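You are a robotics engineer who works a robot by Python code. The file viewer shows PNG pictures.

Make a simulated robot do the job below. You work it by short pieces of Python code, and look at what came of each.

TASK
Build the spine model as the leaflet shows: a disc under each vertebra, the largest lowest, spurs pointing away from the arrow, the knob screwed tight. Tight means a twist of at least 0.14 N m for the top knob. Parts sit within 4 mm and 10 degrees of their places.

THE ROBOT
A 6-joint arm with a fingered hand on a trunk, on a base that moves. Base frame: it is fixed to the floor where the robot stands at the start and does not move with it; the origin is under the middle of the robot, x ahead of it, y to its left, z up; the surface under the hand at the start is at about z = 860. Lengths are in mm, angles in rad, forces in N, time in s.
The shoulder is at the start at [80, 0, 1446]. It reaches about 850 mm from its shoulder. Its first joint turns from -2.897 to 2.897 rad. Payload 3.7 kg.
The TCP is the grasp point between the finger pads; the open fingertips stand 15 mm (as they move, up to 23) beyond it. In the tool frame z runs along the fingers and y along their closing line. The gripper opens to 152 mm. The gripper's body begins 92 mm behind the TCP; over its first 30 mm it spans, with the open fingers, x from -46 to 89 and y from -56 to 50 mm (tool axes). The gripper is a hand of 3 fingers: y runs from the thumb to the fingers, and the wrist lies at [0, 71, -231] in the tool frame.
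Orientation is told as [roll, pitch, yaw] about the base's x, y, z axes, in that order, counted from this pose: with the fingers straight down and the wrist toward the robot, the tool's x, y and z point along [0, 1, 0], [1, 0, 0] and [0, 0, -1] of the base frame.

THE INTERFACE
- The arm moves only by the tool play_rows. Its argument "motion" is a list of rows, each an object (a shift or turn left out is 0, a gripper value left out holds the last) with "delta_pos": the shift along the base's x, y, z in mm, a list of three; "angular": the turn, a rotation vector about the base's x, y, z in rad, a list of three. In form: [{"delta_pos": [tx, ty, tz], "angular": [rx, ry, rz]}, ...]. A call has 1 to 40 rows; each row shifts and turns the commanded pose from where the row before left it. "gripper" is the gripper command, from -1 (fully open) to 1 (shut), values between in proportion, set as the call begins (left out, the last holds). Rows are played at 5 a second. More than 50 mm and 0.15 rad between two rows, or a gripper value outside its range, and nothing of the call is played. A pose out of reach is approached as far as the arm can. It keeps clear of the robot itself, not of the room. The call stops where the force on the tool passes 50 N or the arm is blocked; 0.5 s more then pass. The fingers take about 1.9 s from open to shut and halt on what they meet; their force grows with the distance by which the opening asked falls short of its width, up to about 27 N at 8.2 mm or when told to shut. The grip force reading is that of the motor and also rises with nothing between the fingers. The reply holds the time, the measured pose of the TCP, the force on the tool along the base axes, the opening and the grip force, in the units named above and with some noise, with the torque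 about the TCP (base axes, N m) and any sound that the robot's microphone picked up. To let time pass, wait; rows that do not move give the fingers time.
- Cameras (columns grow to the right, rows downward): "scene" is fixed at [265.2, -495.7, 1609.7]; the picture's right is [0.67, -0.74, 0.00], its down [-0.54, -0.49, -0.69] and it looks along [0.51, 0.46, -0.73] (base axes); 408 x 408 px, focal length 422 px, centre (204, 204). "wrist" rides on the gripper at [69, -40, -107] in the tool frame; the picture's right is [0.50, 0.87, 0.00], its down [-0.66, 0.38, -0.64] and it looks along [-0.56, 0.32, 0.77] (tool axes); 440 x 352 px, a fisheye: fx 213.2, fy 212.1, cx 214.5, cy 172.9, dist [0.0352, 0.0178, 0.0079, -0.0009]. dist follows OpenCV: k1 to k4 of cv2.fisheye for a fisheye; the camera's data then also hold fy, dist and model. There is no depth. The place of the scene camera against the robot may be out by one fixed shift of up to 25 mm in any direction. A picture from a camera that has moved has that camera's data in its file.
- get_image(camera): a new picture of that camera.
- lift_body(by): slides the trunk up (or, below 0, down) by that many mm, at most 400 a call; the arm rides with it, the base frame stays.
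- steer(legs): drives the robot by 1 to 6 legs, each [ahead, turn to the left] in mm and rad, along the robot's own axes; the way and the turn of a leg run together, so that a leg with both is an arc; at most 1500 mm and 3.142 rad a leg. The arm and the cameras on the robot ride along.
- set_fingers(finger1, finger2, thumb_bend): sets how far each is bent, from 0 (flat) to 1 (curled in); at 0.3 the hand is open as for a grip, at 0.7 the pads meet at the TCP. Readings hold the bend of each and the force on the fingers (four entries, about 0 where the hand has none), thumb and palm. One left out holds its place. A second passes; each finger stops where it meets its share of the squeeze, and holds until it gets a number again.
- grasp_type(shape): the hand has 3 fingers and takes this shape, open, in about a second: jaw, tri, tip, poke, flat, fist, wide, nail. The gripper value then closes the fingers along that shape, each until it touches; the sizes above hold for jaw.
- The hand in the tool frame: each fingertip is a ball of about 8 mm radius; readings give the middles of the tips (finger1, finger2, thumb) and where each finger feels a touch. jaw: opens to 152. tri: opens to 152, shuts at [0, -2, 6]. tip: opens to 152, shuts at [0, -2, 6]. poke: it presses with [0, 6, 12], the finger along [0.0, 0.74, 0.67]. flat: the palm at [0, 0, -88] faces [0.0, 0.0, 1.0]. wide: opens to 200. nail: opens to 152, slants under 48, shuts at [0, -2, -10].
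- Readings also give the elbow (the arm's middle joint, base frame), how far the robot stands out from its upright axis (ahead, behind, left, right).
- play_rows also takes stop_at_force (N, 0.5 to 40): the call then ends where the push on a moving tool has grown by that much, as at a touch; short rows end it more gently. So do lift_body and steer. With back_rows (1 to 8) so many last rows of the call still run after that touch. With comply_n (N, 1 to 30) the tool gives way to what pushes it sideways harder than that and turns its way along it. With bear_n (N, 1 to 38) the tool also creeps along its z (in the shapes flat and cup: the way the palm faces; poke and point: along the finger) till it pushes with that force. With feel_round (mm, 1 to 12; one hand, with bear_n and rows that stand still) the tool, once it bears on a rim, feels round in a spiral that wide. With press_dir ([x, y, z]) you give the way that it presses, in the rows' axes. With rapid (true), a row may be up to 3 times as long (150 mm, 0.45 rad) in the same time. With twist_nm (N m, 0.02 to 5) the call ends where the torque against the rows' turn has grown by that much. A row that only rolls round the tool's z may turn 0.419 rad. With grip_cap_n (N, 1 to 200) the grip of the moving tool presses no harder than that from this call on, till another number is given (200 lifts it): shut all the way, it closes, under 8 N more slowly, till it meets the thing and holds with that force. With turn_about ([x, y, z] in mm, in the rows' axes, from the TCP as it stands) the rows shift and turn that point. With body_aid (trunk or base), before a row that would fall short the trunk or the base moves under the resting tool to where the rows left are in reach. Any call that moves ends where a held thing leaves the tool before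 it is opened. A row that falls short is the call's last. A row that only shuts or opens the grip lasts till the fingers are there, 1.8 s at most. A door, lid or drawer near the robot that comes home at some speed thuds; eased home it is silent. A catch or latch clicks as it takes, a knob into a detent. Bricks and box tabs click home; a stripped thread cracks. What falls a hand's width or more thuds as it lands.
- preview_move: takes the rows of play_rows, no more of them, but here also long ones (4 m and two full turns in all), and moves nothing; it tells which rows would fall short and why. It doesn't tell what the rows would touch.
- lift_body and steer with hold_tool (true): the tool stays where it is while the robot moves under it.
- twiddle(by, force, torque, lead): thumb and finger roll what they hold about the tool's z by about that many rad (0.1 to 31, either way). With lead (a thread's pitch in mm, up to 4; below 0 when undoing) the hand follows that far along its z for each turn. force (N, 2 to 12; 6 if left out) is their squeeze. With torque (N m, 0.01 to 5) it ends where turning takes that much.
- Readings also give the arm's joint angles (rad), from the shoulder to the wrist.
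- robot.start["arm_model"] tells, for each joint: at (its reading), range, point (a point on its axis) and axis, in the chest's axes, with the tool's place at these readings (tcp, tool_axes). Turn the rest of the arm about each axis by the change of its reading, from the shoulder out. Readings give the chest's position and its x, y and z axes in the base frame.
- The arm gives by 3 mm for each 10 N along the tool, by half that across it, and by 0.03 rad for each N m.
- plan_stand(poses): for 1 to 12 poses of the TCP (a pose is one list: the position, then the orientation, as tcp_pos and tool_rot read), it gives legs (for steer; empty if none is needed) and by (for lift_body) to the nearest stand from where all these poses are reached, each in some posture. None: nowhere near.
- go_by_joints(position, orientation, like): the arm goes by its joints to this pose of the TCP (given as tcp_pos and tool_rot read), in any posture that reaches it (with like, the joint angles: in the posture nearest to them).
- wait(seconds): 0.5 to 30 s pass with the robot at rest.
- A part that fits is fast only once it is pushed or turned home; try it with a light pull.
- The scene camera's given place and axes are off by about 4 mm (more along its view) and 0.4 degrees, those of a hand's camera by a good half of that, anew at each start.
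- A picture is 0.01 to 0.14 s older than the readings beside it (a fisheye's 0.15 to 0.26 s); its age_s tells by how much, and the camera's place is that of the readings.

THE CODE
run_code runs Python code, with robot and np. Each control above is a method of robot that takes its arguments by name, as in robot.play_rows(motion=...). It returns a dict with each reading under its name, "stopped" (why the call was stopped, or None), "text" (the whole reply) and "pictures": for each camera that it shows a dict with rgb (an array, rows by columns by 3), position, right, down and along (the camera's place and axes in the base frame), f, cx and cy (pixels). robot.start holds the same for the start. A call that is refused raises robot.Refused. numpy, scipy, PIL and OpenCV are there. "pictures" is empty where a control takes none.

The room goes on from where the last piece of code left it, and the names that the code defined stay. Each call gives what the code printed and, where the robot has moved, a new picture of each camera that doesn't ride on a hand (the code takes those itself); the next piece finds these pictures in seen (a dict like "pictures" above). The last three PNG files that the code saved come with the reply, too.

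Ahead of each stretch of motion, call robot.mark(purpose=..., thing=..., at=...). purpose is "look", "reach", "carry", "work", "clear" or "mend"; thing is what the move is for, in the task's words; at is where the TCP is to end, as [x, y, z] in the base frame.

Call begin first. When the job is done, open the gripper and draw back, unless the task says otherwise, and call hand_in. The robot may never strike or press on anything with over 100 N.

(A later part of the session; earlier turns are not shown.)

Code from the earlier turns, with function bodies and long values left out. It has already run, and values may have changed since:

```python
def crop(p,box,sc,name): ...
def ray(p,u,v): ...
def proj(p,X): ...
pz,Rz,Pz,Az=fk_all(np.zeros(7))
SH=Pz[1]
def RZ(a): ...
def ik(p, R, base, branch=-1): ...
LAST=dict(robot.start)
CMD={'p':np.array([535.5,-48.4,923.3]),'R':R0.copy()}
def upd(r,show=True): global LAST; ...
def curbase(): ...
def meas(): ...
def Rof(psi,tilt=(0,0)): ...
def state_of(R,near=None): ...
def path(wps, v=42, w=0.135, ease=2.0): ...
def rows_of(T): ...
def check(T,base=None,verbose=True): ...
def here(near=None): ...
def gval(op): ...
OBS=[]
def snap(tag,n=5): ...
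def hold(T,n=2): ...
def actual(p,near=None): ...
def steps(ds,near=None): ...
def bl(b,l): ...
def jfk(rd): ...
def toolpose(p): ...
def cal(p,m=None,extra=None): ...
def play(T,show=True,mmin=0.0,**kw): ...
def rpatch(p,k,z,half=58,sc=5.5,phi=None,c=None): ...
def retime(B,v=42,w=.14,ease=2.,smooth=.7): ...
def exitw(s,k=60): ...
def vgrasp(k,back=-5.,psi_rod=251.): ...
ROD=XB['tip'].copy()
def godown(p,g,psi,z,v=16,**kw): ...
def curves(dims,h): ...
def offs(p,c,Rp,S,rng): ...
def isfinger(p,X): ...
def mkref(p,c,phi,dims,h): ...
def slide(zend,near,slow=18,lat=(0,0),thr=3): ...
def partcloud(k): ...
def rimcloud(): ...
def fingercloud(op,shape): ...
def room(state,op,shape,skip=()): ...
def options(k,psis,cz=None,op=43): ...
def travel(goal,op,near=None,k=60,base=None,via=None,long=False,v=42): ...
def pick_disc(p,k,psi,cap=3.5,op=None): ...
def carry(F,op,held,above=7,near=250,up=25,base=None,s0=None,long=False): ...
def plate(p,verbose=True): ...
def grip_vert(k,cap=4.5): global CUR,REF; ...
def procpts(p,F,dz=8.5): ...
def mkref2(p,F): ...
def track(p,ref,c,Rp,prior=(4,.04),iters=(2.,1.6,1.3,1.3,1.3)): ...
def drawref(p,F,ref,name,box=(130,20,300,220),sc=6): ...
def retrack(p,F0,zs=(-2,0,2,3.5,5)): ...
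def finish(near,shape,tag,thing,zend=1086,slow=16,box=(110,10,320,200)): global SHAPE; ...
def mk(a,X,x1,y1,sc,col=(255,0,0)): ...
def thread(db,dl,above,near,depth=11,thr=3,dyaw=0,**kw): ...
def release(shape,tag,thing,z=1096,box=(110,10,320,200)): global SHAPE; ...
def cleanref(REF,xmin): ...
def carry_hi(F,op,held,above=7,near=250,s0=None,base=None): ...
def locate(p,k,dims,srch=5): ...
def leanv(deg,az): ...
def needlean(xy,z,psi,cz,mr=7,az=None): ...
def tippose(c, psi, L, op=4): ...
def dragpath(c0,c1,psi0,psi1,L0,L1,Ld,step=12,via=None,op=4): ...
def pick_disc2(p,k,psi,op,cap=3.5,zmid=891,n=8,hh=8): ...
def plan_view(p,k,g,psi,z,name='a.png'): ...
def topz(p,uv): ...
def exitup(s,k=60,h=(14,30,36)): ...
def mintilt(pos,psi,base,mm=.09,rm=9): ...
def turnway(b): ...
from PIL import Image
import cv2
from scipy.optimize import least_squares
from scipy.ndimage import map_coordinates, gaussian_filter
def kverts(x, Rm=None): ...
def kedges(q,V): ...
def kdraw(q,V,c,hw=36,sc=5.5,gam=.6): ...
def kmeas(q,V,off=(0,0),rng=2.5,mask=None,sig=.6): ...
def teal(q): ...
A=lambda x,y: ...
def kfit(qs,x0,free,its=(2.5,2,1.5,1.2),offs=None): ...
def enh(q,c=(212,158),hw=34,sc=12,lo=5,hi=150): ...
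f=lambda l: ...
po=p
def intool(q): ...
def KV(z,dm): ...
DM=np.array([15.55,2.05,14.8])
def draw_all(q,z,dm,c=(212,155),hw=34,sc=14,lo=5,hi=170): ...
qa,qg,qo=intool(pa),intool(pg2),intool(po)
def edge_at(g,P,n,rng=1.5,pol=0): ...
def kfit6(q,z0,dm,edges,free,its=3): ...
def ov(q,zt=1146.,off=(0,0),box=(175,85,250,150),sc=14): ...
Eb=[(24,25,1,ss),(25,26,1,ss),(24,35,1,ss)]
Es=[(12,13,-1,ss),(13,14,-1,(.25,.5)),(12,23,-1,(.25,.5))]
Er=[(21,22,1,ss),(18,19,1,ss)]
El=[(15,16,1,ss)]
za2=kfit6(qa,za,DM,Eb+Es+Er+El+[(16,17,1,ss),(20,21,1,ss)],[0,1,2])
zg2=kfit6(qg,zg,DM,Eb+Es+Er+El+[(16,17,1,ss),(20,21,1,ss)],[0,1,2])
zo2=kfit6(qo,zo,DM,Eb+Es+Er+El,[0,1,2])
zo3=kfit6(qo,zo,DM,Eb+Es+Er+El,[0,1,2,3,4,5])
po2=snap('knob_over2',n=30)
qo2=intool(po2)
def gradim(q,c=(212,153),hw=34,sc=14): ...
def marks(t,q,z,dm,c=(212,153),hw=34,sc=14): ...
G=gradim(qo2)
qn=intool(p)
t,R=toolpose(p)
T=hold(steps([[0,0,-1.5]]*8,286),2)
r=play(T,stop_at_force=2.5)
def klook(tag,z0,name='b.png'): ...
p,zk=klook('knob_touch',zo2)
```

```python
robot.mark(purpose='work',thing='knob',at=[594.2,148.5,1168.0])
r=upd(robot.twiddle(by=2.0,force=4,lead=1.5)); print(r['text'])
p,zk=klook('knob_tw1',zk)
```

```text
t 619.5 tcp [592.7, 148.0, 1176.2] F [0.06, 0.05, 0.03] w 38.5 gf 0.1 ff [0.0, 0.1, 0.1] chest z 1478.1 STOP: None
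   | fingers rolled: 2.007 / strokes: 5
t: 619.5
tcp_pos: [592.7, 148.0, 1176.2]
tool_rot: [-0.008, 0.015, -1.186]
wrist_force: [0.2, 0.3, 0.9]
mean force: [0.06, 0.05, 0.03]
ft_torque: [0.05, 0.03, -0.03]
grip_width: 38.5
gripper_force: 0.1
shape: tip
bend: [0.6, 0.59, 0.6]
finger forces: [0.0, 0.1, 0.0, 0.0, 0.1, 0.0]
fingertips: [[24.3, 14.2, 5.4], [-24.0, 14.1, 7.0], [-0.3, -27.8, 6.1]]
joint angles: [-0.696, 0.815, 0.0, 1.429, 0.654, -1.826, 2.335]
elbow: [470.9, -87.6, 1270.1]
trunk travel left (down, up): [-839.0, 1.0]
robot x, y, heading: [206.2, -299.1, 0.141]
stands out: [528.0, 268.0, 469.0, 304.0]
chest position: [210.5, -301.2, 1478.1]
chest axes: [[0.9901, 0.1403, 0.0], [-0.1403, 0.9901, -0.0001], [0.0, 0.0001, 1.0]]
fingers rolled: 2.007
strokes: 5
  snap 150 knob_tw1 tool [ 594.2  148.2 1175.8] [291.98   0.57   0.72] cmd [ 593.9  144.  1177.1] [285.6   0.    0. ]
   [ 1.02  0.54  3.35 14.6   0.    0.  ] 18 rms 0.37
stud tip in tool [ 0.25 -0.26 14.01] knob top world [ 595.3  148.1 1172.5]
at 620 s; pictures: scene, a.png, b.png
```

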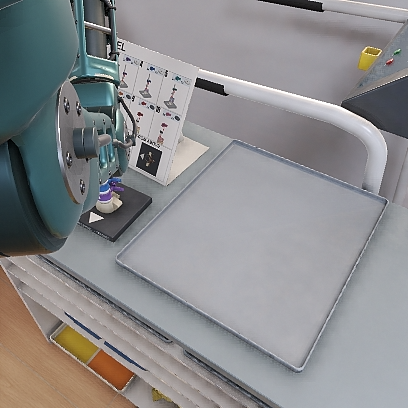

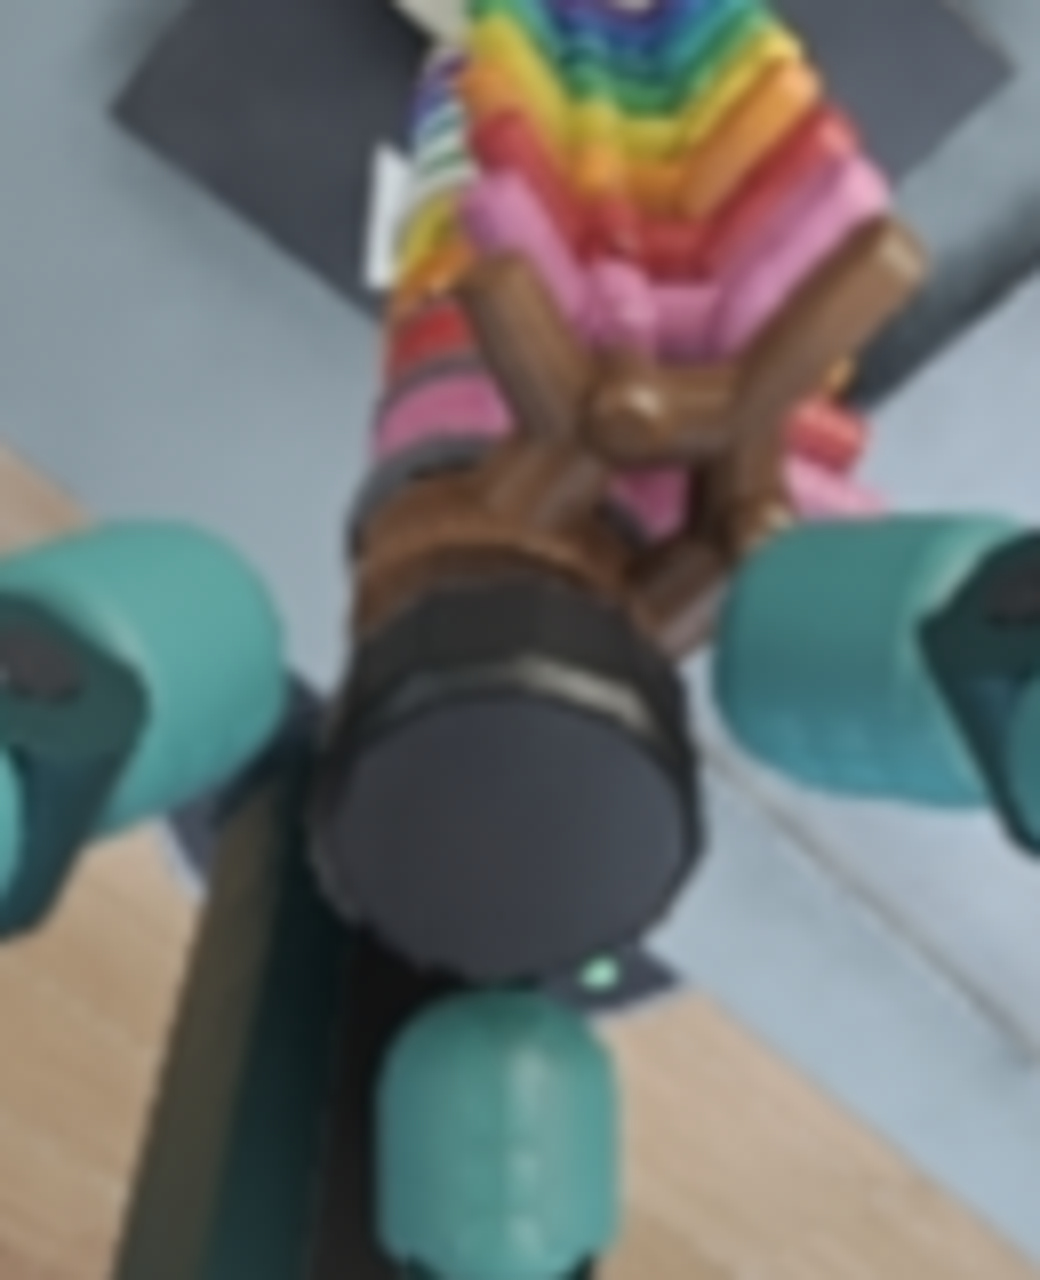

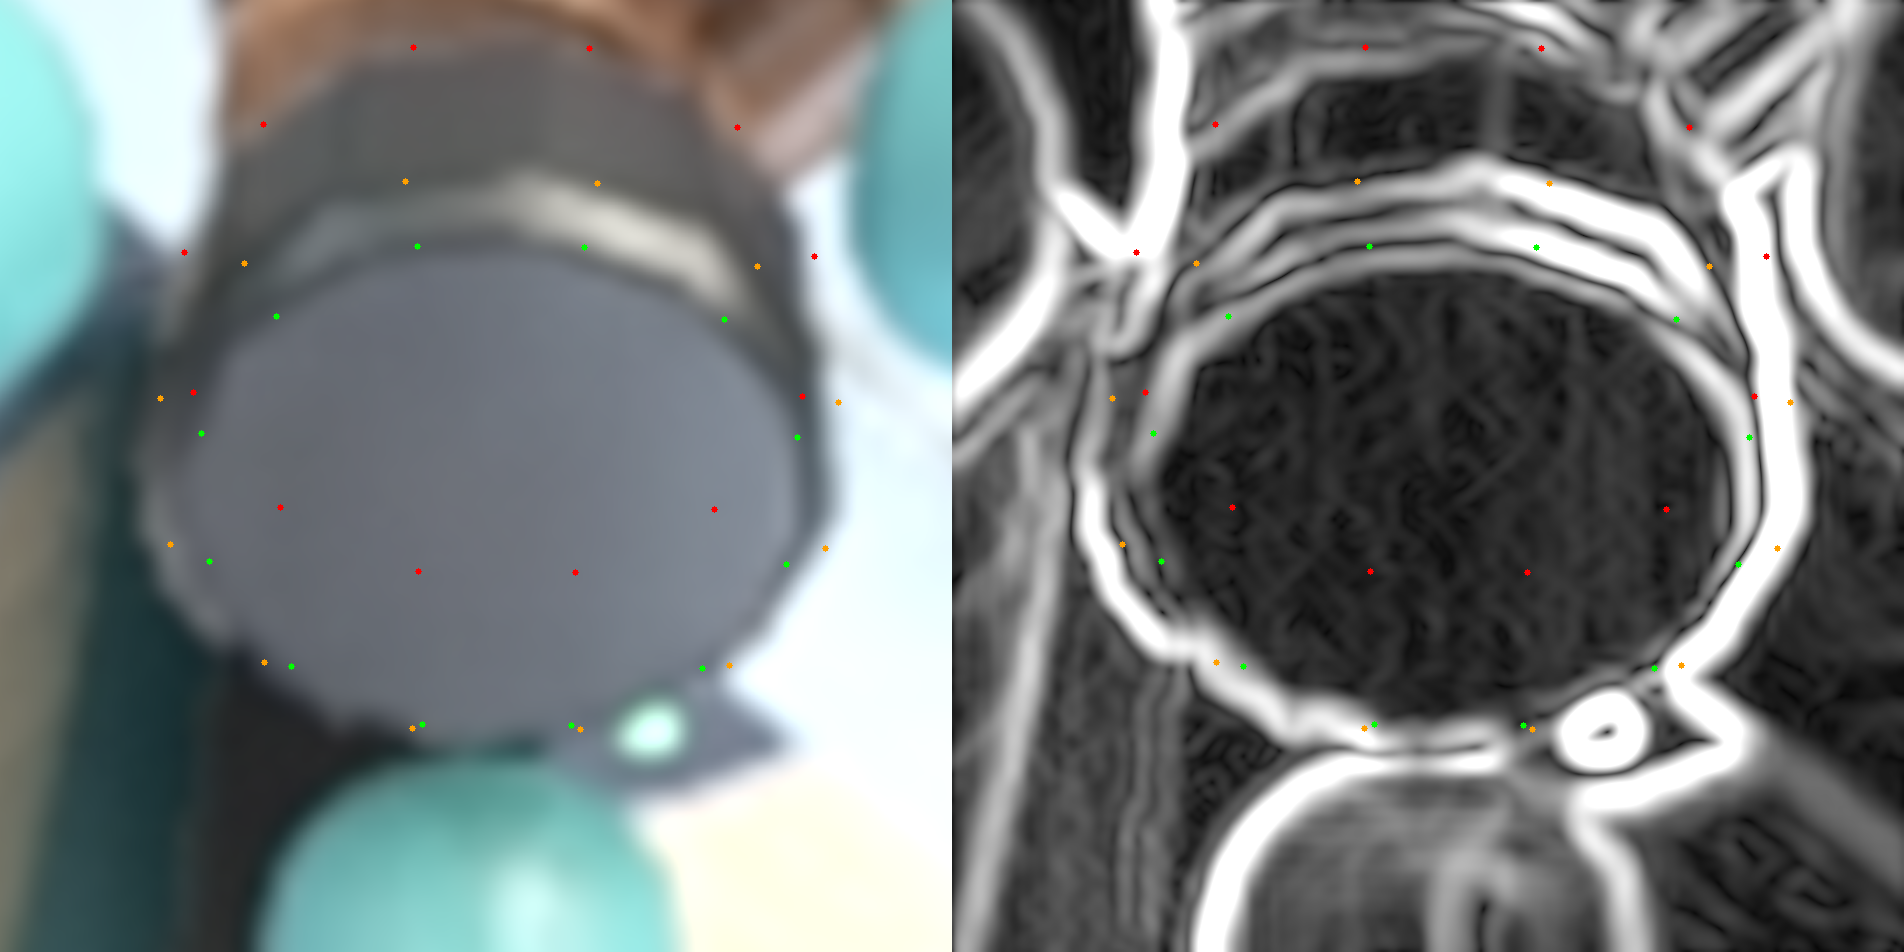

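```python
def kfitw(p,z0w,yaw,verbose=True):
    # knob fit, all silhouette + top edges, upright in the world
    x=np.r_[ROD[:2],z0w,yaw,DM]
    return kfit([p],x,[0,1,2,3],its=(2,1.5,1.2,1.2))
q=intool(p); bestk=None
t,R=toolpose(p)
for y0 in (0,8,16,24): xk=kfitw(p,1173,y0)
b=curbase(); sh=np.array(b[:2])+RZ(b[2])[:2,:2]@SH[:2]; v=ROD[:2]-sh; D0=np.linalg.norm(v); az=np.degrees(np.arctan2(v[1],v[0])); print(D0,az)
def ranges(D,cz,z=1170):
    pos=np.r_[sh+v/D0*D,z]; ps=np.arange(az-180,az+180,2.)+180+12; ok=[]
    ps=np.arange(az+180,az+540,2.)
    for a in ps:
        q_,m,rm,_,_=ik(pos,Rof(a),(*b[:3],cz)); ok.append(m>.02 and rm>4)
    ok=np.array(ok); out=[]; i=0
    while i<len(ps):
        if ok[i]:
            j=i
            while j+1<len(ps) and ok[j+1]: j+=1
            out.append((round(ps[i]%360),round(ps[j]%360),round(ps[j]-ps[i]))); i=j+1
        else: i+=1
    return out
for D in (380,420,460,500,535,570,600,630,660): print(D,ranges(D,1478),'|',ranges(D,1400),'|',ranges(D,1300))
print(Rz.round(3))
```

```text
kfit [ 595.23  148.65 1174.11    0.8    15.55    2.05   14.8 ] n 31 rms px 0.42
  kfit [ 595.48  148.97 1174.7    16.05   15.55    2.05   14.8 ] n 36 rms px 0.35
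  kfit [ 595.46  148.89 1174.51   16.24   15.55    2.05   14.8 ] n 35 rms px 0.4
  kfit [ 595.46  148.95 1174.65   16.36   15.55    2.05   14.8 ] n 36 rms px 0.35
533.9786475020783 55.224410110066714
380 [] | [] | []
420 [(251, 271, 20), (199, 219, 20)] | [] | []
460 [(249, 289, 40), (181, 221, 40)] | [] | []
500 [(247, 305, 58), (165, 223, 58)] | [(251, 273, 22), (197, 219, 22)] | []
535 [(247, 317, 70), (153, 223, 70)] | [(249, 297, 48), (173, 221, 48)] | []
570 [(247, 345, 98), (125, 223, 98)] | [(247, 317, 70), (153, 223, 70)] | [(251, 297, 46), (173, 219, 46)]
600 [(245, 319, 74), (151, 225, 74)] | [(247, 323, 76), (147, 223, 76)] | [(249, 317, 68), (153, 221, 68)]
630 [(245, 295, 50), (175, 225, 50)] | [(245, 299, 54), (171, 225, 54)] | [(247, 291, 44), (179, 223, 44)]
660 [(243, 261, 18), (209, 227, 18)] | [(245, 269, 24), (201, 225, 24)] | [(245, 255, 10), (215, 225, 10)]
[[-0.     0.766  0.643]
 [ 1.     0.     0.   ]
 [ 0.     0.643 -0.766]]
at 620 s; pictures: none, as the robot has not moved
```

```python
a=actual(p,290); CMD['p']=a[:3]+[-.3,-4.3,2.8]; CMD['R']=Rof(a[3]-.4,(a[4]-.2,a[5]-.13))
HI,LO=312.,249.5
s=here(290); g=np.r_[s[0]+.2,s[1]+.1,s[2]-3.6,HI,0,0]
T=path([s,g],w=.14,ease=1.); check(T)
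T2=path([g,np.r_[g[:2],g[2]-.25,LO,0,0]],w=.12,ease=1.5); check(T2)
pv=robot.preview_move(motion=rows_of(np.vstack([T,T2[1:]])))['text']; print(pv); assert pv.startswith('every row')
r=play(T); p1=snap('knob_hi',n=10); x1=kfitw(p1,1173,16); t,R=toolpose(p1); print('in tool',(R.T@(x1[:3]-t)).round(2))
crop(p1,(150,50,280,210),6,'a.png')
```

```text
rows 4 joint margin 0.039 reach margin 83.2 max step 0.10 q end [-0.68  0.87  0.    1.31  0.77 -1.97  2.05] elbow end [ 482.  -81. 1285.] min elbow z 1268
rows 11 joint margin 0.039 reach margin 83.2 max step 0.09 q end [-0.78  0.72  0.    1.63  0.19 -1.68  2.93] elbow end [ 442.  -89. 1245.] min elbow z 1245
every row is in reach
fingertips at the last pose, as now bent (base frame): [[611.0, 127.0, 1167.0], [566.0, 144.0, 1166.0], [603.0, 175.0, 1167.0]]
t 620.8 tcp [592.6, 148.6, 1173.4] F [0.4, 0.7, -0.1] w 38.5 gf 0.1 ff [0.0, 0.0, 0.1] chest z 1478.1 STOP: None
  snap 151 knob_hi tool [ 594.2  148.3 1172.6] [312.27  -0.05   0.16] cmd [ 594.1  144.  1175. ] [312.   0.   0.]
  kfit [ 594.87  148.17 1172.64   16.83   15.55    2.05   14.8 ] n 52 rms px 0.32
in tool [ 0.39  0.56 -0.06]
at 621 s; pictures: scene, a.png
```

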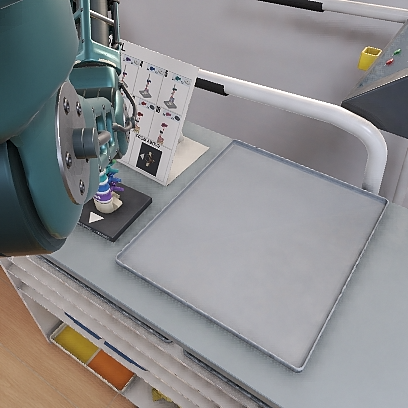

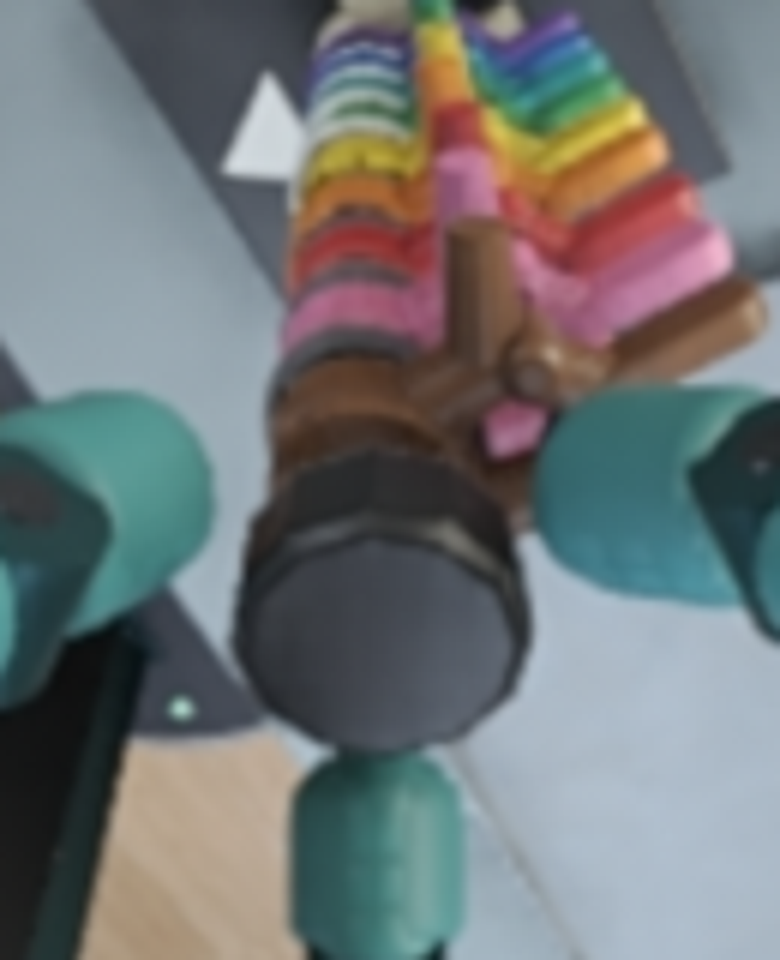

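```python
def stroke(cap=4,tw=.1,dz=-.25,w=.125,lo=None):
    s=here(290); g=np.r_[s[:2],s[2]+dz,LO if lo is None else lo,0,0]
    T=np.vstack([s,path([s,g],w=w,ease=1.5)])
    r=play(T,show=False,gripper=1,grip_cap_n=cap,twist_nm=tw)
    print('  stroke t %.1f'%r['t'],'psi %.1f'%state_of(meas()[1],290)[0],'z %.1f'%r['tcp_pos'][2],'F',r['wrist_force'],'M',r['ft_torque'],'ff',np.array(r['finger forces'])[[0,1,4]],'w',r['grip_width'],r.get('heard') or '',r['stopped'] or ''); return r
def rewind(dxy=(0,0),dz=0,op=38):
    s=here(290); g=np.r_[s[:2]+dxy,s[2]+dz,HI,0,0]
    T=np.vstack([s,path([s,g],w=.145,ease=1.)])
    r=play(T,show=False,gripper=gval(op))
    print('  rewind t %.1f'%r['t'],'F',r['wrist_force'],'w',r['grip_width'],r.get('heard') or '',r['stopped'] or ''); return r
r=stroke(); print(r['text'])
p2=snap('knob_lo',n=10)
for y0 in (5,15,25): x2=kfitw(p2,1173,y0)
crop(p2,(150,50,280,210),6,'a.png')
```

```text
stroke t 624.2 psi 249.8 z 1173.0 F [-0.1, -1.7, 0.6] M [-0.03, 0.0, 0.04] ff [3.  2.5 2. ] w 27.9  
t: 624.2
tcp_pos: [593.8, 149.1, 1173.0]
tool_rot: [-0.003, -0.002, -1.923]
wrist_force: [-0.1, -1.7, 0.6]
ft_torque: [-0.03, 0.0, 0.04]
grip_width: 27.9
gripper_force: 2.8
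shape: tip
bend: [0.62, 0.63, 0.62]
finger forces: [3.0, 2.5, 0.0, 0.0, 2.0, 0.0]
fingertips: [[19.3, 11.6, 6.5], [-18.9, 10.6, 5.5], [0.2, -22.3, 5.7]]
touch: [[13.6, 7.0, 5.9], [-14.4, 7.4, 6.7], [-1.1, -15.8, 5.9]]
joint angles: [-0.784, 0.73, 0.0, 1.602, 0.188, -1.656, 2.93]
elbow: [441.1, -89.5, 1251.2]
joints allow a turn about the tool's z of: [0.0, -1.222]
trunk travel left (down, up): [-839.0, 1.0]
robot x, y, heading: [206.2, -299.1, 0.141]
stands out: [554.0, 268.0, 456.0, 304.0]
chest position: [210.2, -301.2, 1478.2]
chest axes: [[0.9901, 0.1403, 0.0001], [-0.1403, 0.9901, -0.0001], [-0.0002, 0.0001, 1.0]]
  snap 152 knob_lo tool [ 594.4  149.1 1172.2] [249.79  -0.02   0.13] cmd [ 594.1  144.  1174.8] [249.5   0.    0. ]
  kfit [ 595.73  149.03 1174.1    16.67   15.55    2.05   14.8 ] n 20 rms px 0.35
  kfit [ 596.09  149.   1174.43   18.29   15.55    2.05   14.8 ] n 18 rms px 0.41
  kfit [ 595.21  148.95 1173.62   16.47   15.55    2.05   14.8 ] n 19 rms px 0.22
at 624 s; pictures: scene, a.png
```

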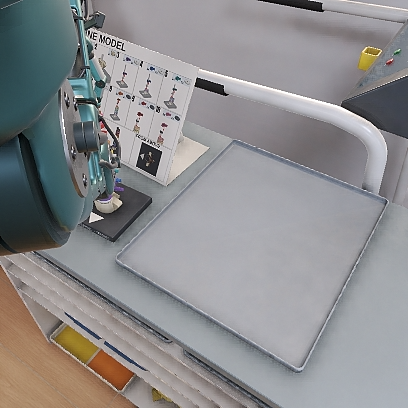

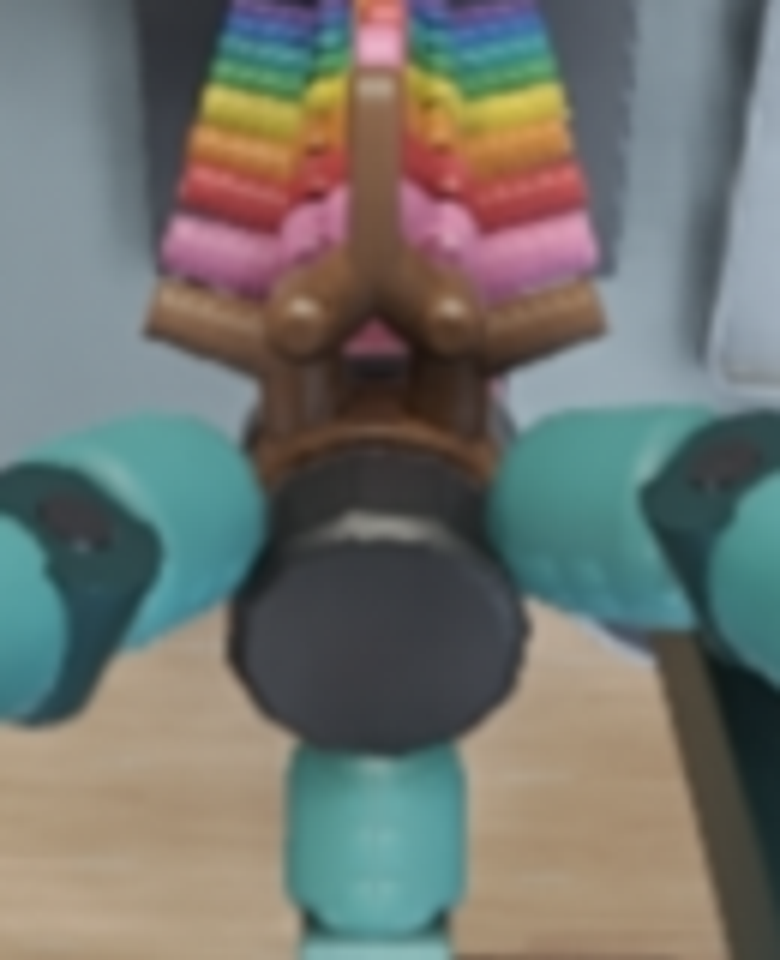

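```python
def stroke(cap=4,tw=.1,dz=-.25,w=.125,lo=None,dy=-.6):
    s=here(290); lo=LO if lo is None else lo; g=np.r_[s[0],s[1]+dy*(s[3]-lo)/62.5,s[2]+dz,lo,0,0]
    T=np.vstack([s,path([s,g],w=w,ease=1.5)])
    r=play(T,show=False,gripper=1,grip_cap_n=cap,twist_nm=tw)
    print('  stroke t %.1f'%r['t'],'psi %.1f'%state_of(meas()[1],290)[0],'z %.1f'%r['tcp_pos'][2],'F',r['wrist_force'],'M',r['ft_torque'],'ff',np.array(r['finger forces'])[[0,1,4]],'w',r['grip_width'],r.get('heard') or '',r['stopped'] or ''); return r
XYH=here(290)[:2].copy()
def rewind(dz=0,op=38):
    s=here(290); g=np.r_[XYH,s[2]+dz,HI,0,0]
    T=np.vstack([s,path([s,g],w=.145,ease=1.)])
    r=play(T,show=False,gripper=gval(op))
    if r['stopped'] or r.get('heard') or np.linalg.norm(r['wrist_force'])>2.2: print('  rewind t %.1f'%r['t'],'F',r['wrist_force'],'w',r['grip_width'],r.get('heard') or '',r['stopped'] or '')
    return r
import io,contextlib
def quiet(fn,*a,**k):
    with contextlib.redirect_stdout(io.StringIO()): return fn(*a,**k)
def zplane(q,uv,xy):
    d=ray(q,*uv); n=np.r_[d[:2]/np.linalg.norm(d[:2]),0]; return (q['position']+d*((np.r_[xy,0]-q['position'])@n)/(d@n))[2]
BUMP=np.r_[ROD[:2]+bl(23.5,8.3),1146.6]; uvb0=proj(p1,BUMP)
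def kheight(q,zg):
    best_=None
    for y0 in (3,13,23):
        x_=np.r_[594.8,148.2,zg,y0,DM]
        for rg in (2,1.5,1.2):
            M=kmeas(q,kverts(x_),np.zeros(2),rng=rg,mask=teal(q))
            f=lambda z:(lambda V:np.array([(proj(q,V[a]*(1-s)+V[b_]*s)-P)@n/.3 for a,b_,s,P,n,w,k in M]))(kverts(np.r_[z,DM]))
            s_=least_squares(f,x_[:4],loss='soft_l1'); x_[:4]=s_.x
        sc=s_.cost/len(M)
        if best_ is None or sc<best_[0]: best_=(sc,x_.copy())
    x_=best_[1]; zk_=zplane(q,proj(q,x_[:3]),[594.6,148.3])
    # brown patch
    gA=np.asarray(p1['rgb'],np.float32); gB=np.asarray(q['rgb'],np.float32); g=np.arange(-9,9.1,1.); U,W=np.meshgrid(g-3,g[:14]-2)
    A_=np.stack([map_coordinates(gA[...,c_],[uvb0[1]+W,uvb0[0]+U],order=3) for c_ in range(3)]); u0=proj(q,BUMP)
    f=lambda o:(np.stack([map_coordinates(gB[...,c_],[u0[1]+o[1]+W*o[3],u0[0]+o[0]+U*o[3]],order=3) for c_ in range(3)])*o[2]-A_).ravel()
    o=least_squares(f,[0,0,1,1],diff_step=1e-3,x_scale=[1,1,.05,.02]).x
    zb=zplane(q,u0+o[:2],BUMP[:2])
    return zk_,zb-BUMP[2],x_[3]%30,x_[:3]
KLOG=[]
def kstep(n):
    for i in range(n):
        r=rewind(); q=quiet(snap,'knob_r',8); h=kheight(q,KLOG[-1][0]); KLOG.append(h)
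        print('top %.2f  brown %+.2f  rel %.2f  yaw %.1f'%(h[0],h[1],h[0]-h[1],h[2]),'tcp z %.1f'%toolpose(q)[0][2],h[3].round(1))
        r=stroke(dz=KDZ)
        if r['stopped'] or r.get('heard') or abs(r['ft_torque'][2])>.09 or np.linalg.norm(r['wrist_force'][:2])>3.5: return False
    return True
h=kheight(p1,1173); KLOG.append(h); print(h)
KDZ=-.25; kstep(5)
```

```text
(np.float64(1172.7035080091232), np.float64(0.0), np.float64(15.158454114344895), array([ 594.88218242,  148.20973304, 1172.70651303]))
top 1172.41  brown -0.68  rel 1173.09  yaw 18.2 tcp z 1172.8 [ 594.7  148.7 1173. ]
  stroke t 630.8 psi 249.9 z 1172.3 F [-0.2, 2.5, 1.1] M [0.05, 0.01, 0.0] ff [2.6 3.1 3.3] w 26.6  
top 1172.09  brown -2.68  rel 1174.77  yaw 22.8 tcp z 1172.5 [ 594.1  149.  1172.8]
  stroke t 637.2 psi 249.8 z 1172.1 F [-1.3, 1.3, -0.8] M [0.01, 0.01, 0.03] ff [3.1 4.1 3.1] w 27.8  
top 1173.48  brown -0.11  rel 1173.59  yaw 21.2 tcp z 1174.1 [ 594.9  149.3 1174.8]
  stroke t 643.8 psi 249.6 z 1172.1 F [-0.6, 1.4, -0.1] M [-0.01, -0.02, 0.03] ff [2.9 3.2 3.5] w 27.1  
top 1173.21  brown +0.58  rel 1172.63  yaw 22.0 tcp z 1172.8 [ 593.8  148.2 1172.8]
  stroke t 650.4 psi 249.3 z 1171.8 F [-0.5, 3.5, 0.3] M [0.03, -0.05, -0.01] ff [3.5 3.5 5. ] w 26.1
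at 650 s; pictures: scene
```

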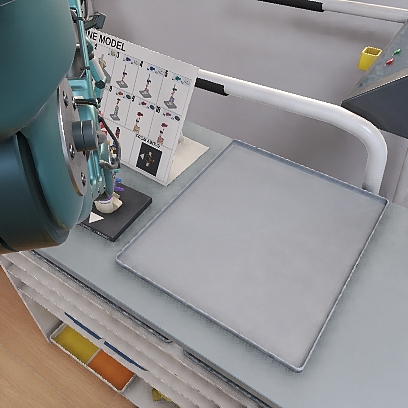

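```python
ids=[151]+list(range(153,len(OBS))); print(ids)
tiles=[]
for i in ids:
    q=cal(OBS[i]); t_=np.asarray(Image.fromarray(np.clip(q['rgb'],0,255).astype(np.uint8)).crop((175,85,265,185)).resize((630,700),Image.LANCZOS)); t_=(255*(t_/255)**.7).astype(np.uint8).copy()
    cv2.putText(t_,f"{i} {state_of(toolpose(q)[1],300)[0]:.1f}",(5,25),0,.8,(255,0,0),2); tiles.append(t_)
p3=snap('knob_lo2',n=10)
tiles.append(np.zeros_like(tiles[0]))
Image.fromarray(np.vstack([np.hstack(tiles[:3]),np.hstack(tiles[3:6])])).save('a.png')
Image.fromarray(np.hstack([enh(p2,(212,140),50,8,5,190),enh(p3,(212,140),50,8,5,190)])).save('b.png')
```

```text
[151, 153, 154, 155, 156]
  snap 157 knob_lo2 tool [ 593.6  148.6 1173.1] [249.37   0.06   0.14] cmd [ 594.1  143.4 1173.8] [249.5   0.    0. ]
at 650 s; pictures: a.png, b.png
```

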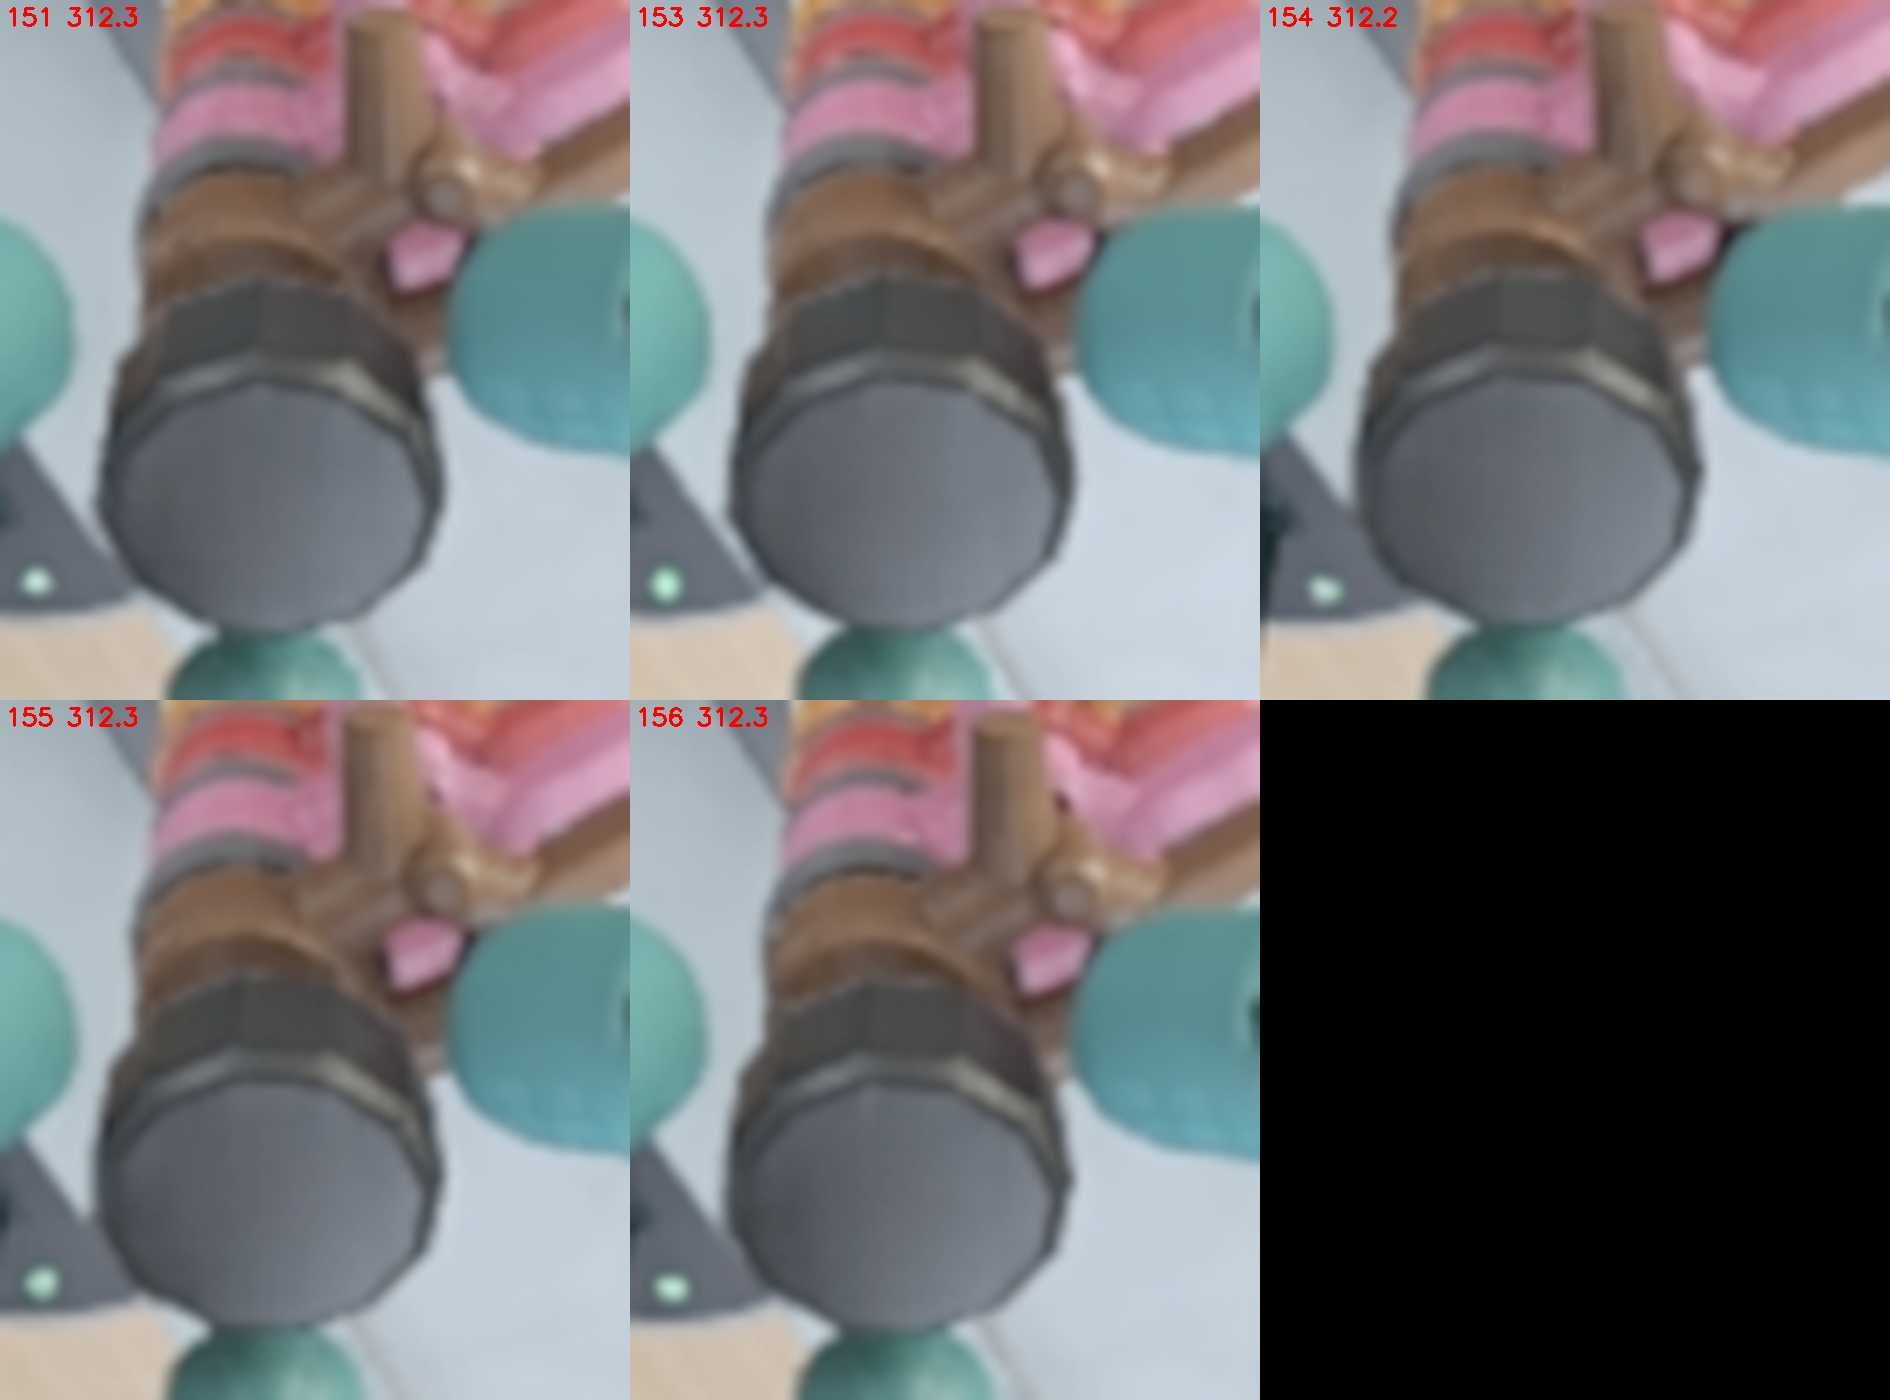

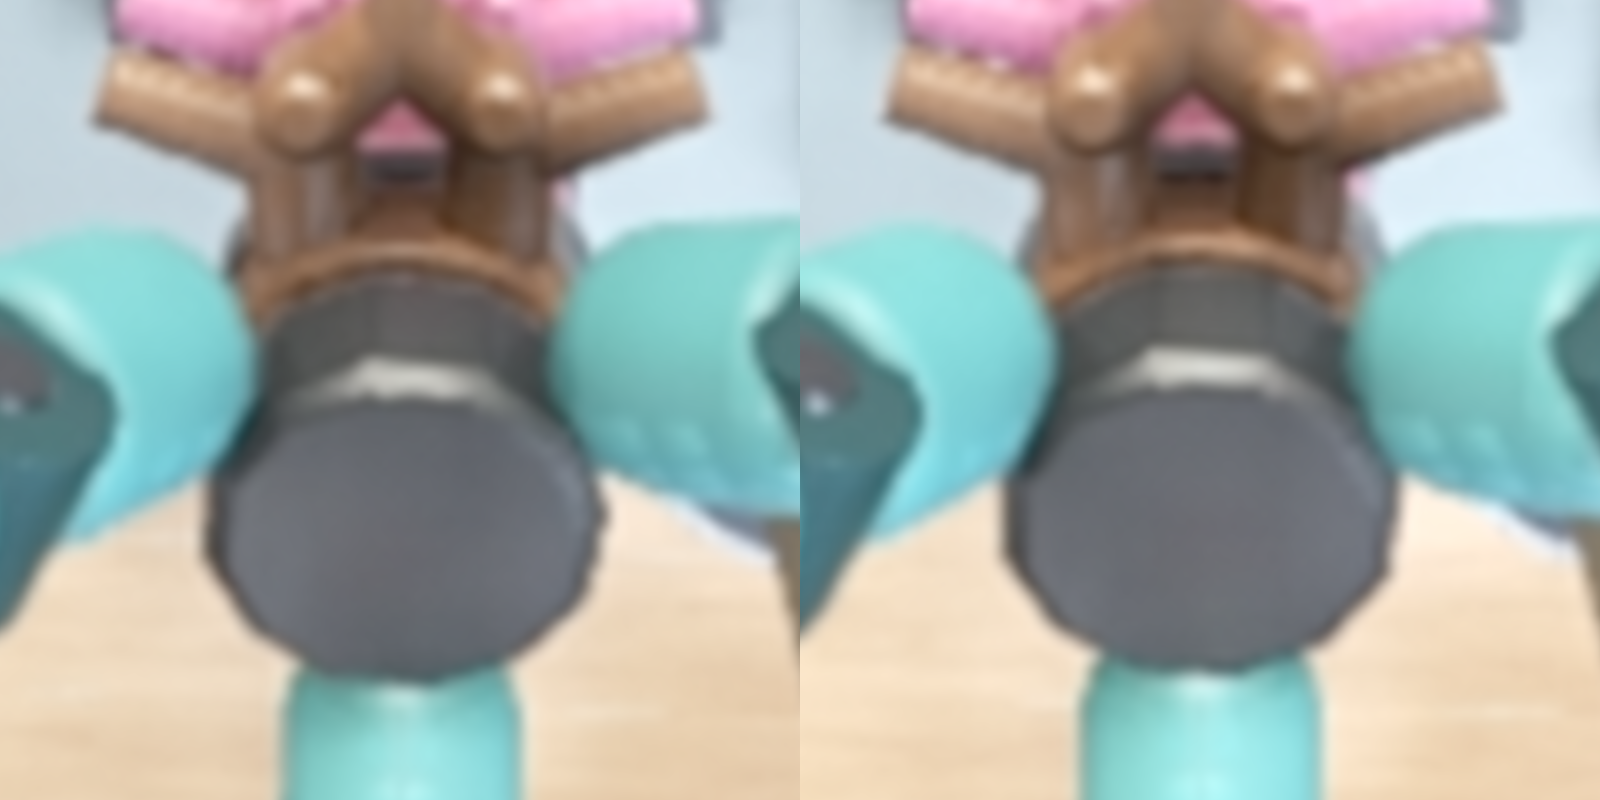

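```python
def cyc(n,dz=-.2,cap=4,tw=.1):
    for i in range(n):
        r=rewind()
        if r['stopped']: return False
        r=stroke(dz=dz,dy=-.25,cap=cap,tw=tw)
        if r['stopped'] or r.get('heard') or abs(r['ft_torque'][2])>.09 or np.linalg.norm(r['wrist_force'][:2])>4: return False
    return True
ok=cyc(8)
p4=snap('knob_lo3',n=10)
Image.fromarray(np.hstack([enh(p3,(212,140),50,8,5,190),enh(p4,(212,140),50,8,5,190)])).save('b.png')
```

```text
stroke t 656.8 psi 249.5 z 1172.1 F [0.5, 3.9, -0.6] M [0.04, 0.02, 0.07] ff [3.7 3.5 5. ] w 25.1  
  stroke t 663.6 psi 249.4 z 1172.5 F [-0.2, 2.3, -0.2] M [0.04, 0.03, 0.04] ff [3.4 3.1 3.7] w 25.8  
  stroke t 670.2 psi 249.5 z 1172.6 F [-1.9, 0.5, 0.0] M [-0.05, 0.01, 0.02] ff [1.7 2.9 2.2] w 28.5  
  stroke t 676.8 psi 249.2 z 1172.8 F [-0.3, -0.4, -0.3] M [-0.01, 0.04, 0.02] ff [2.8 2.8 2.3] w 28.4  
  stroke t 683.3 psi 249.2 z 1173.3 F [-0.4, 2.1, -0.2] M [0.01, 0.02, 0.05] ff [2.3 2.4 2.6] w 28.3  
  stroke t 689.8 psi 249.1 z 1173.1 F [0.0, -0.4, 0.8] M [-0.02, 0.01, 0.01] ff [4.3 3.7 3.5] w 26.8  
  stroke t 696.3 psi 249.1 z 1172.7 F [0.5, 2.5, 0.3] M [0.05, 0.03, 0.04] ff [3.3 3.4 5.2] w 26.7  
  stroke t 702.7 psi 249.2 z 1173.3 F [0.1, 0.5, 0.5] M [-0.02, 0.01, 0.02] ff [3.6 2.5 2.8] w 26.1  
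  snap 158 knob_lo3 tool [ 593.   148.7 1173.2] [249.18  -0.05  -0.03] cmd [ 594.1  143.7 1172.2] [249.5   0.    0. ]
at 703 s; pictures: scene, b.png
```

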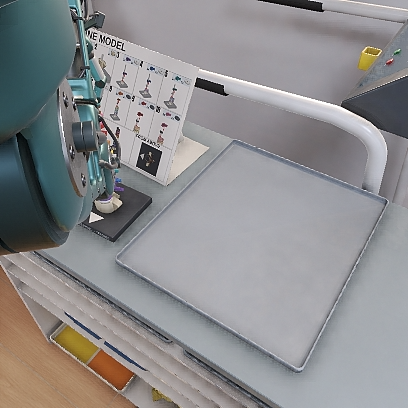

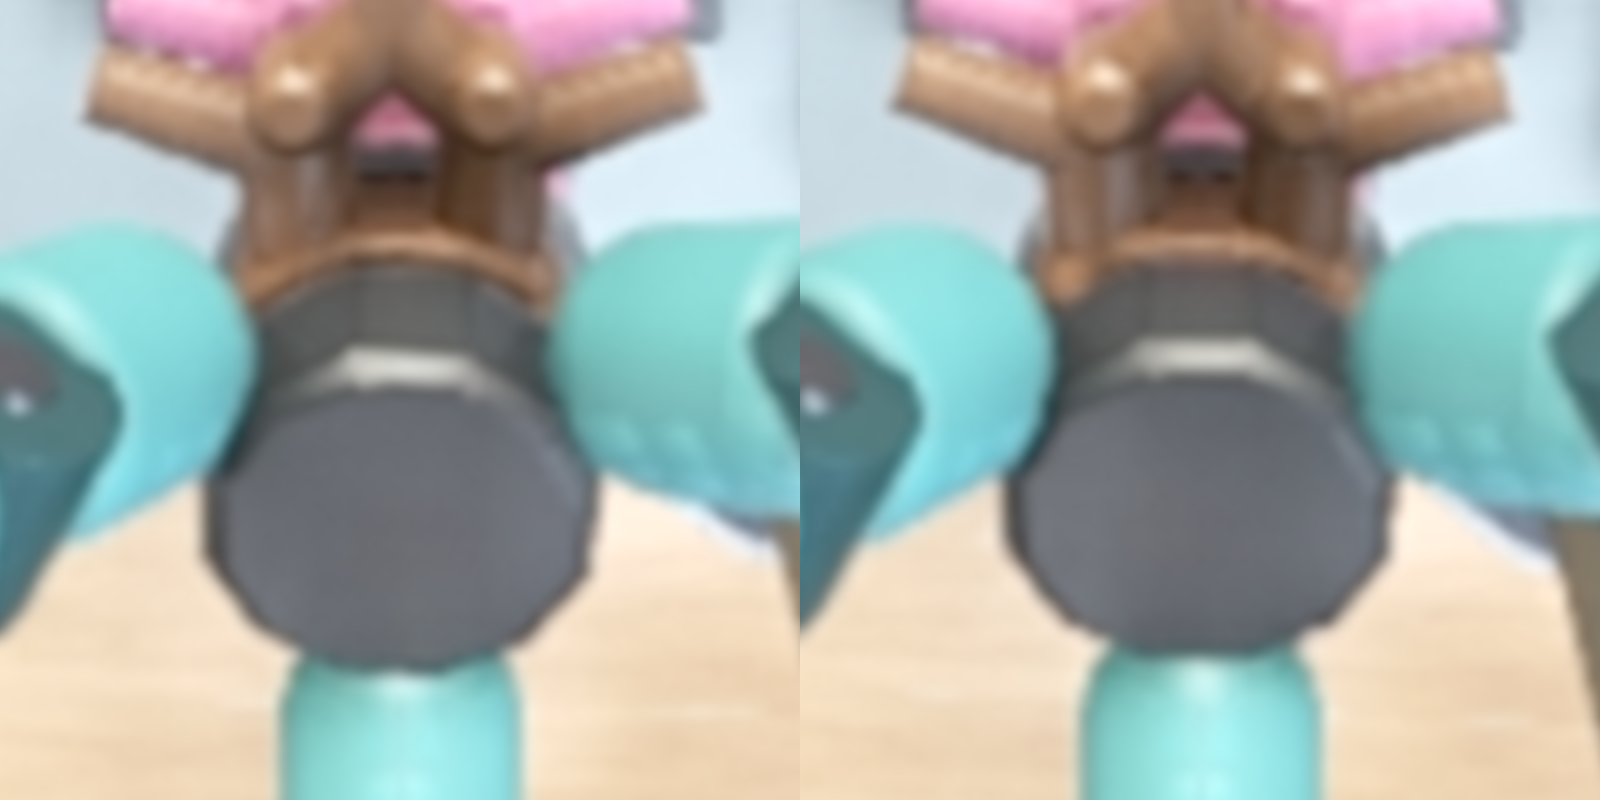

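```python
XYH=XYH+[.7,0]
r=rewind(dz=-3.6)
q=snap('knob_r',10); h=kheight(q,1170.5); t,R=toolpose(q); print(h,'in tool',(R.T@(h[3]-t)).round(2),'knob-tcp',(h[3]-t).round(2))
crop(q,(150,50,280,210),6,'a.png')
```

```text
snap 159 knob_r tool [ 594.9  148.7 1169.7] [311.48   0.11   0.05] cmd [ 594.8  144.  1168.6] [312.   0.   0.]
(np.float64(1170.328861578884), np.float64(-3.792424195402873), np.float64(28.887551408840704), array([ 594.44028204,  149.60055123, 1171.90323059])) in tool [ 0.3  -0.99 -2.18] knob-tcp [-0.43  0.94  2.18]
at 706 s; pictures: scene, a.png
```

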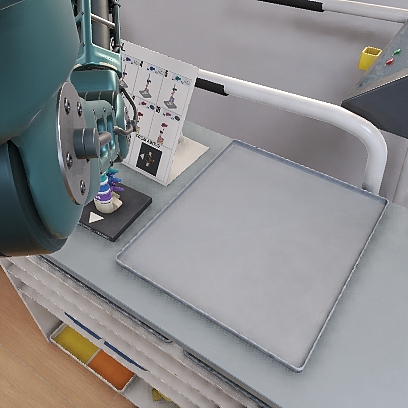

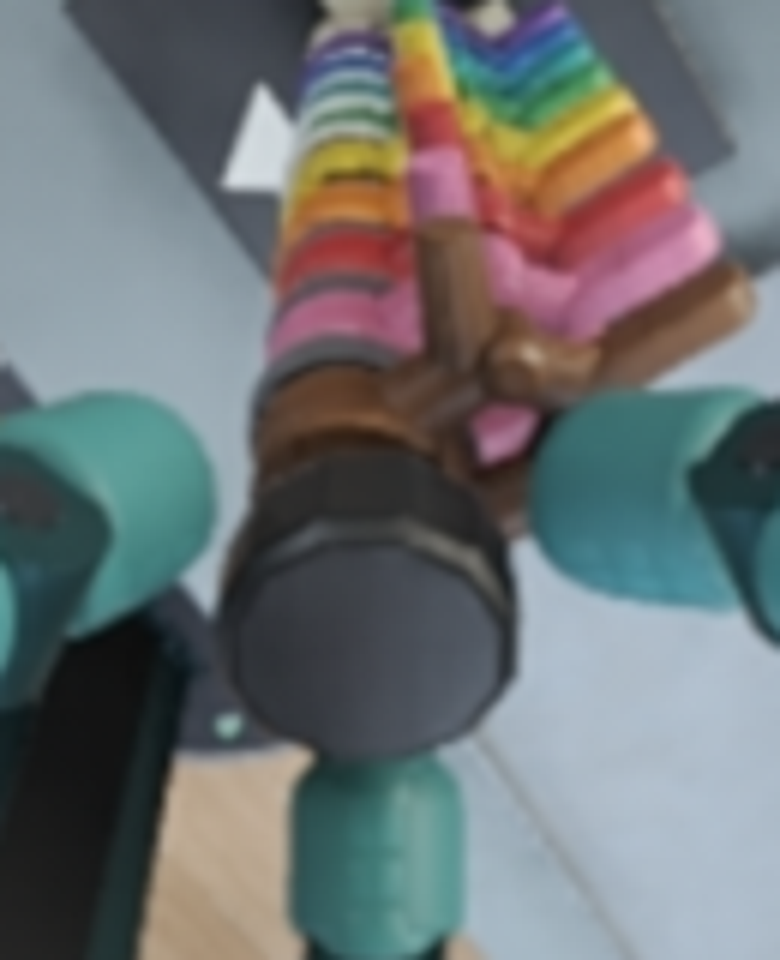

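```python
def pos_now():
    jp,_=jfk(LAST); return .7*jp+.3*np.array(LAST['tcp_pos'])
TGT=np.array([594.4,148.4,1169.3]); ERR=pos_now()-TGT; print(ERR.round(1))
def cyc(n,first=False,cap=4,tw=.1):
    global XYH,ERR
    for i in range(n):
        if not(first and i==0):
            XYH=XYH-.4*ERR[:2]; r=rewind(dz=.2-.5*ERR[2]); ERR=pos_now()-TGT
            print('   at',ERR.round(1),end='')
            if r['stopped']: return False
        r=stroke(dz=-.2,dy=-.2,cap=cap,tw=tw)
        if r['stopped'] or r.get('heard') or abs(r['ft_torque'][2])>.09 or np.linalg.norm(r['wrist_force'][:2])>4.5: return False
    return True
ok=cyc(7,first=True)
p5=snap('knob_lo4',n=10)
Image.fromarray(np.hstack([enh(p4,(212,140),50,8,5,190),enh(p5,(212,140),50,8,5,190)])).save('b.png')
```

```text
[0.3 0.3 0.4]
  stroke t 709.2 psi 248.8 z 1169.4 F [-0.3, -1.3, 0.0] M [-0.01, 0.02, 0.0] ff [3.  3.3 2.9] w 29.1  
   at [ 1.  -1.1  0.1]  stroke t 715.6 psi 249.1 z 1169.1 F [-0.8, -0.5, -0.1] M [-0.03, 0.02, 0.05] ff [3.5 3.6 3.7] w 27.6  
   at [-0.8 -0.2 -0.2]  stroke t 722.2 psi 249.0 z 1169.2 F [0.4, 2.4, 0.5] M [0.07, -0.02, 0.03] ff [2.4 2.7 4.8] w 25.5  
   at [0.5 0.8 1.4]  stroke t 728.7 psi 248.9 z 1168.7 F [-0.4, -1.0, -0.2] M [-0.05, 0.02, 0.01] ff [3.  2.8 2.4] w 28.2  
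   at [-0.   0.  -1.8]  stroke t 735.3 psi 248.8 z 1168.6 F [0.9, 0.3, 0.1] M [0.02, 0.01, 0.06] ff [2.8 2.6 3.2] w 25.9  
   at [ 0.2  1.2 -0.4]  stroke t 742.1 psi 248.8 z 1169.7 F [0.3, -0.2, -0.3] M [0.0, -0.03, 0.03] ff [2.5 2.4 2.1] w 29.9  
   at [-0.   0.2  0.1]  stroke t 748.7 psi 248.8 z 1169.8 F [-0.1, -0.5, 0.2] M [0.0, -0.02, 0.02] ff [3.5 3.1 3. ] w 29.3  
  snap 160 knob_lo4 tool [ 593.7  149.  1170.2] [248.91  -0.04   0.45] cmd [ 594.3  143.4 1168.6] [249.5   0.    0. ]
at 749 s; pictures: scene, b.png
```

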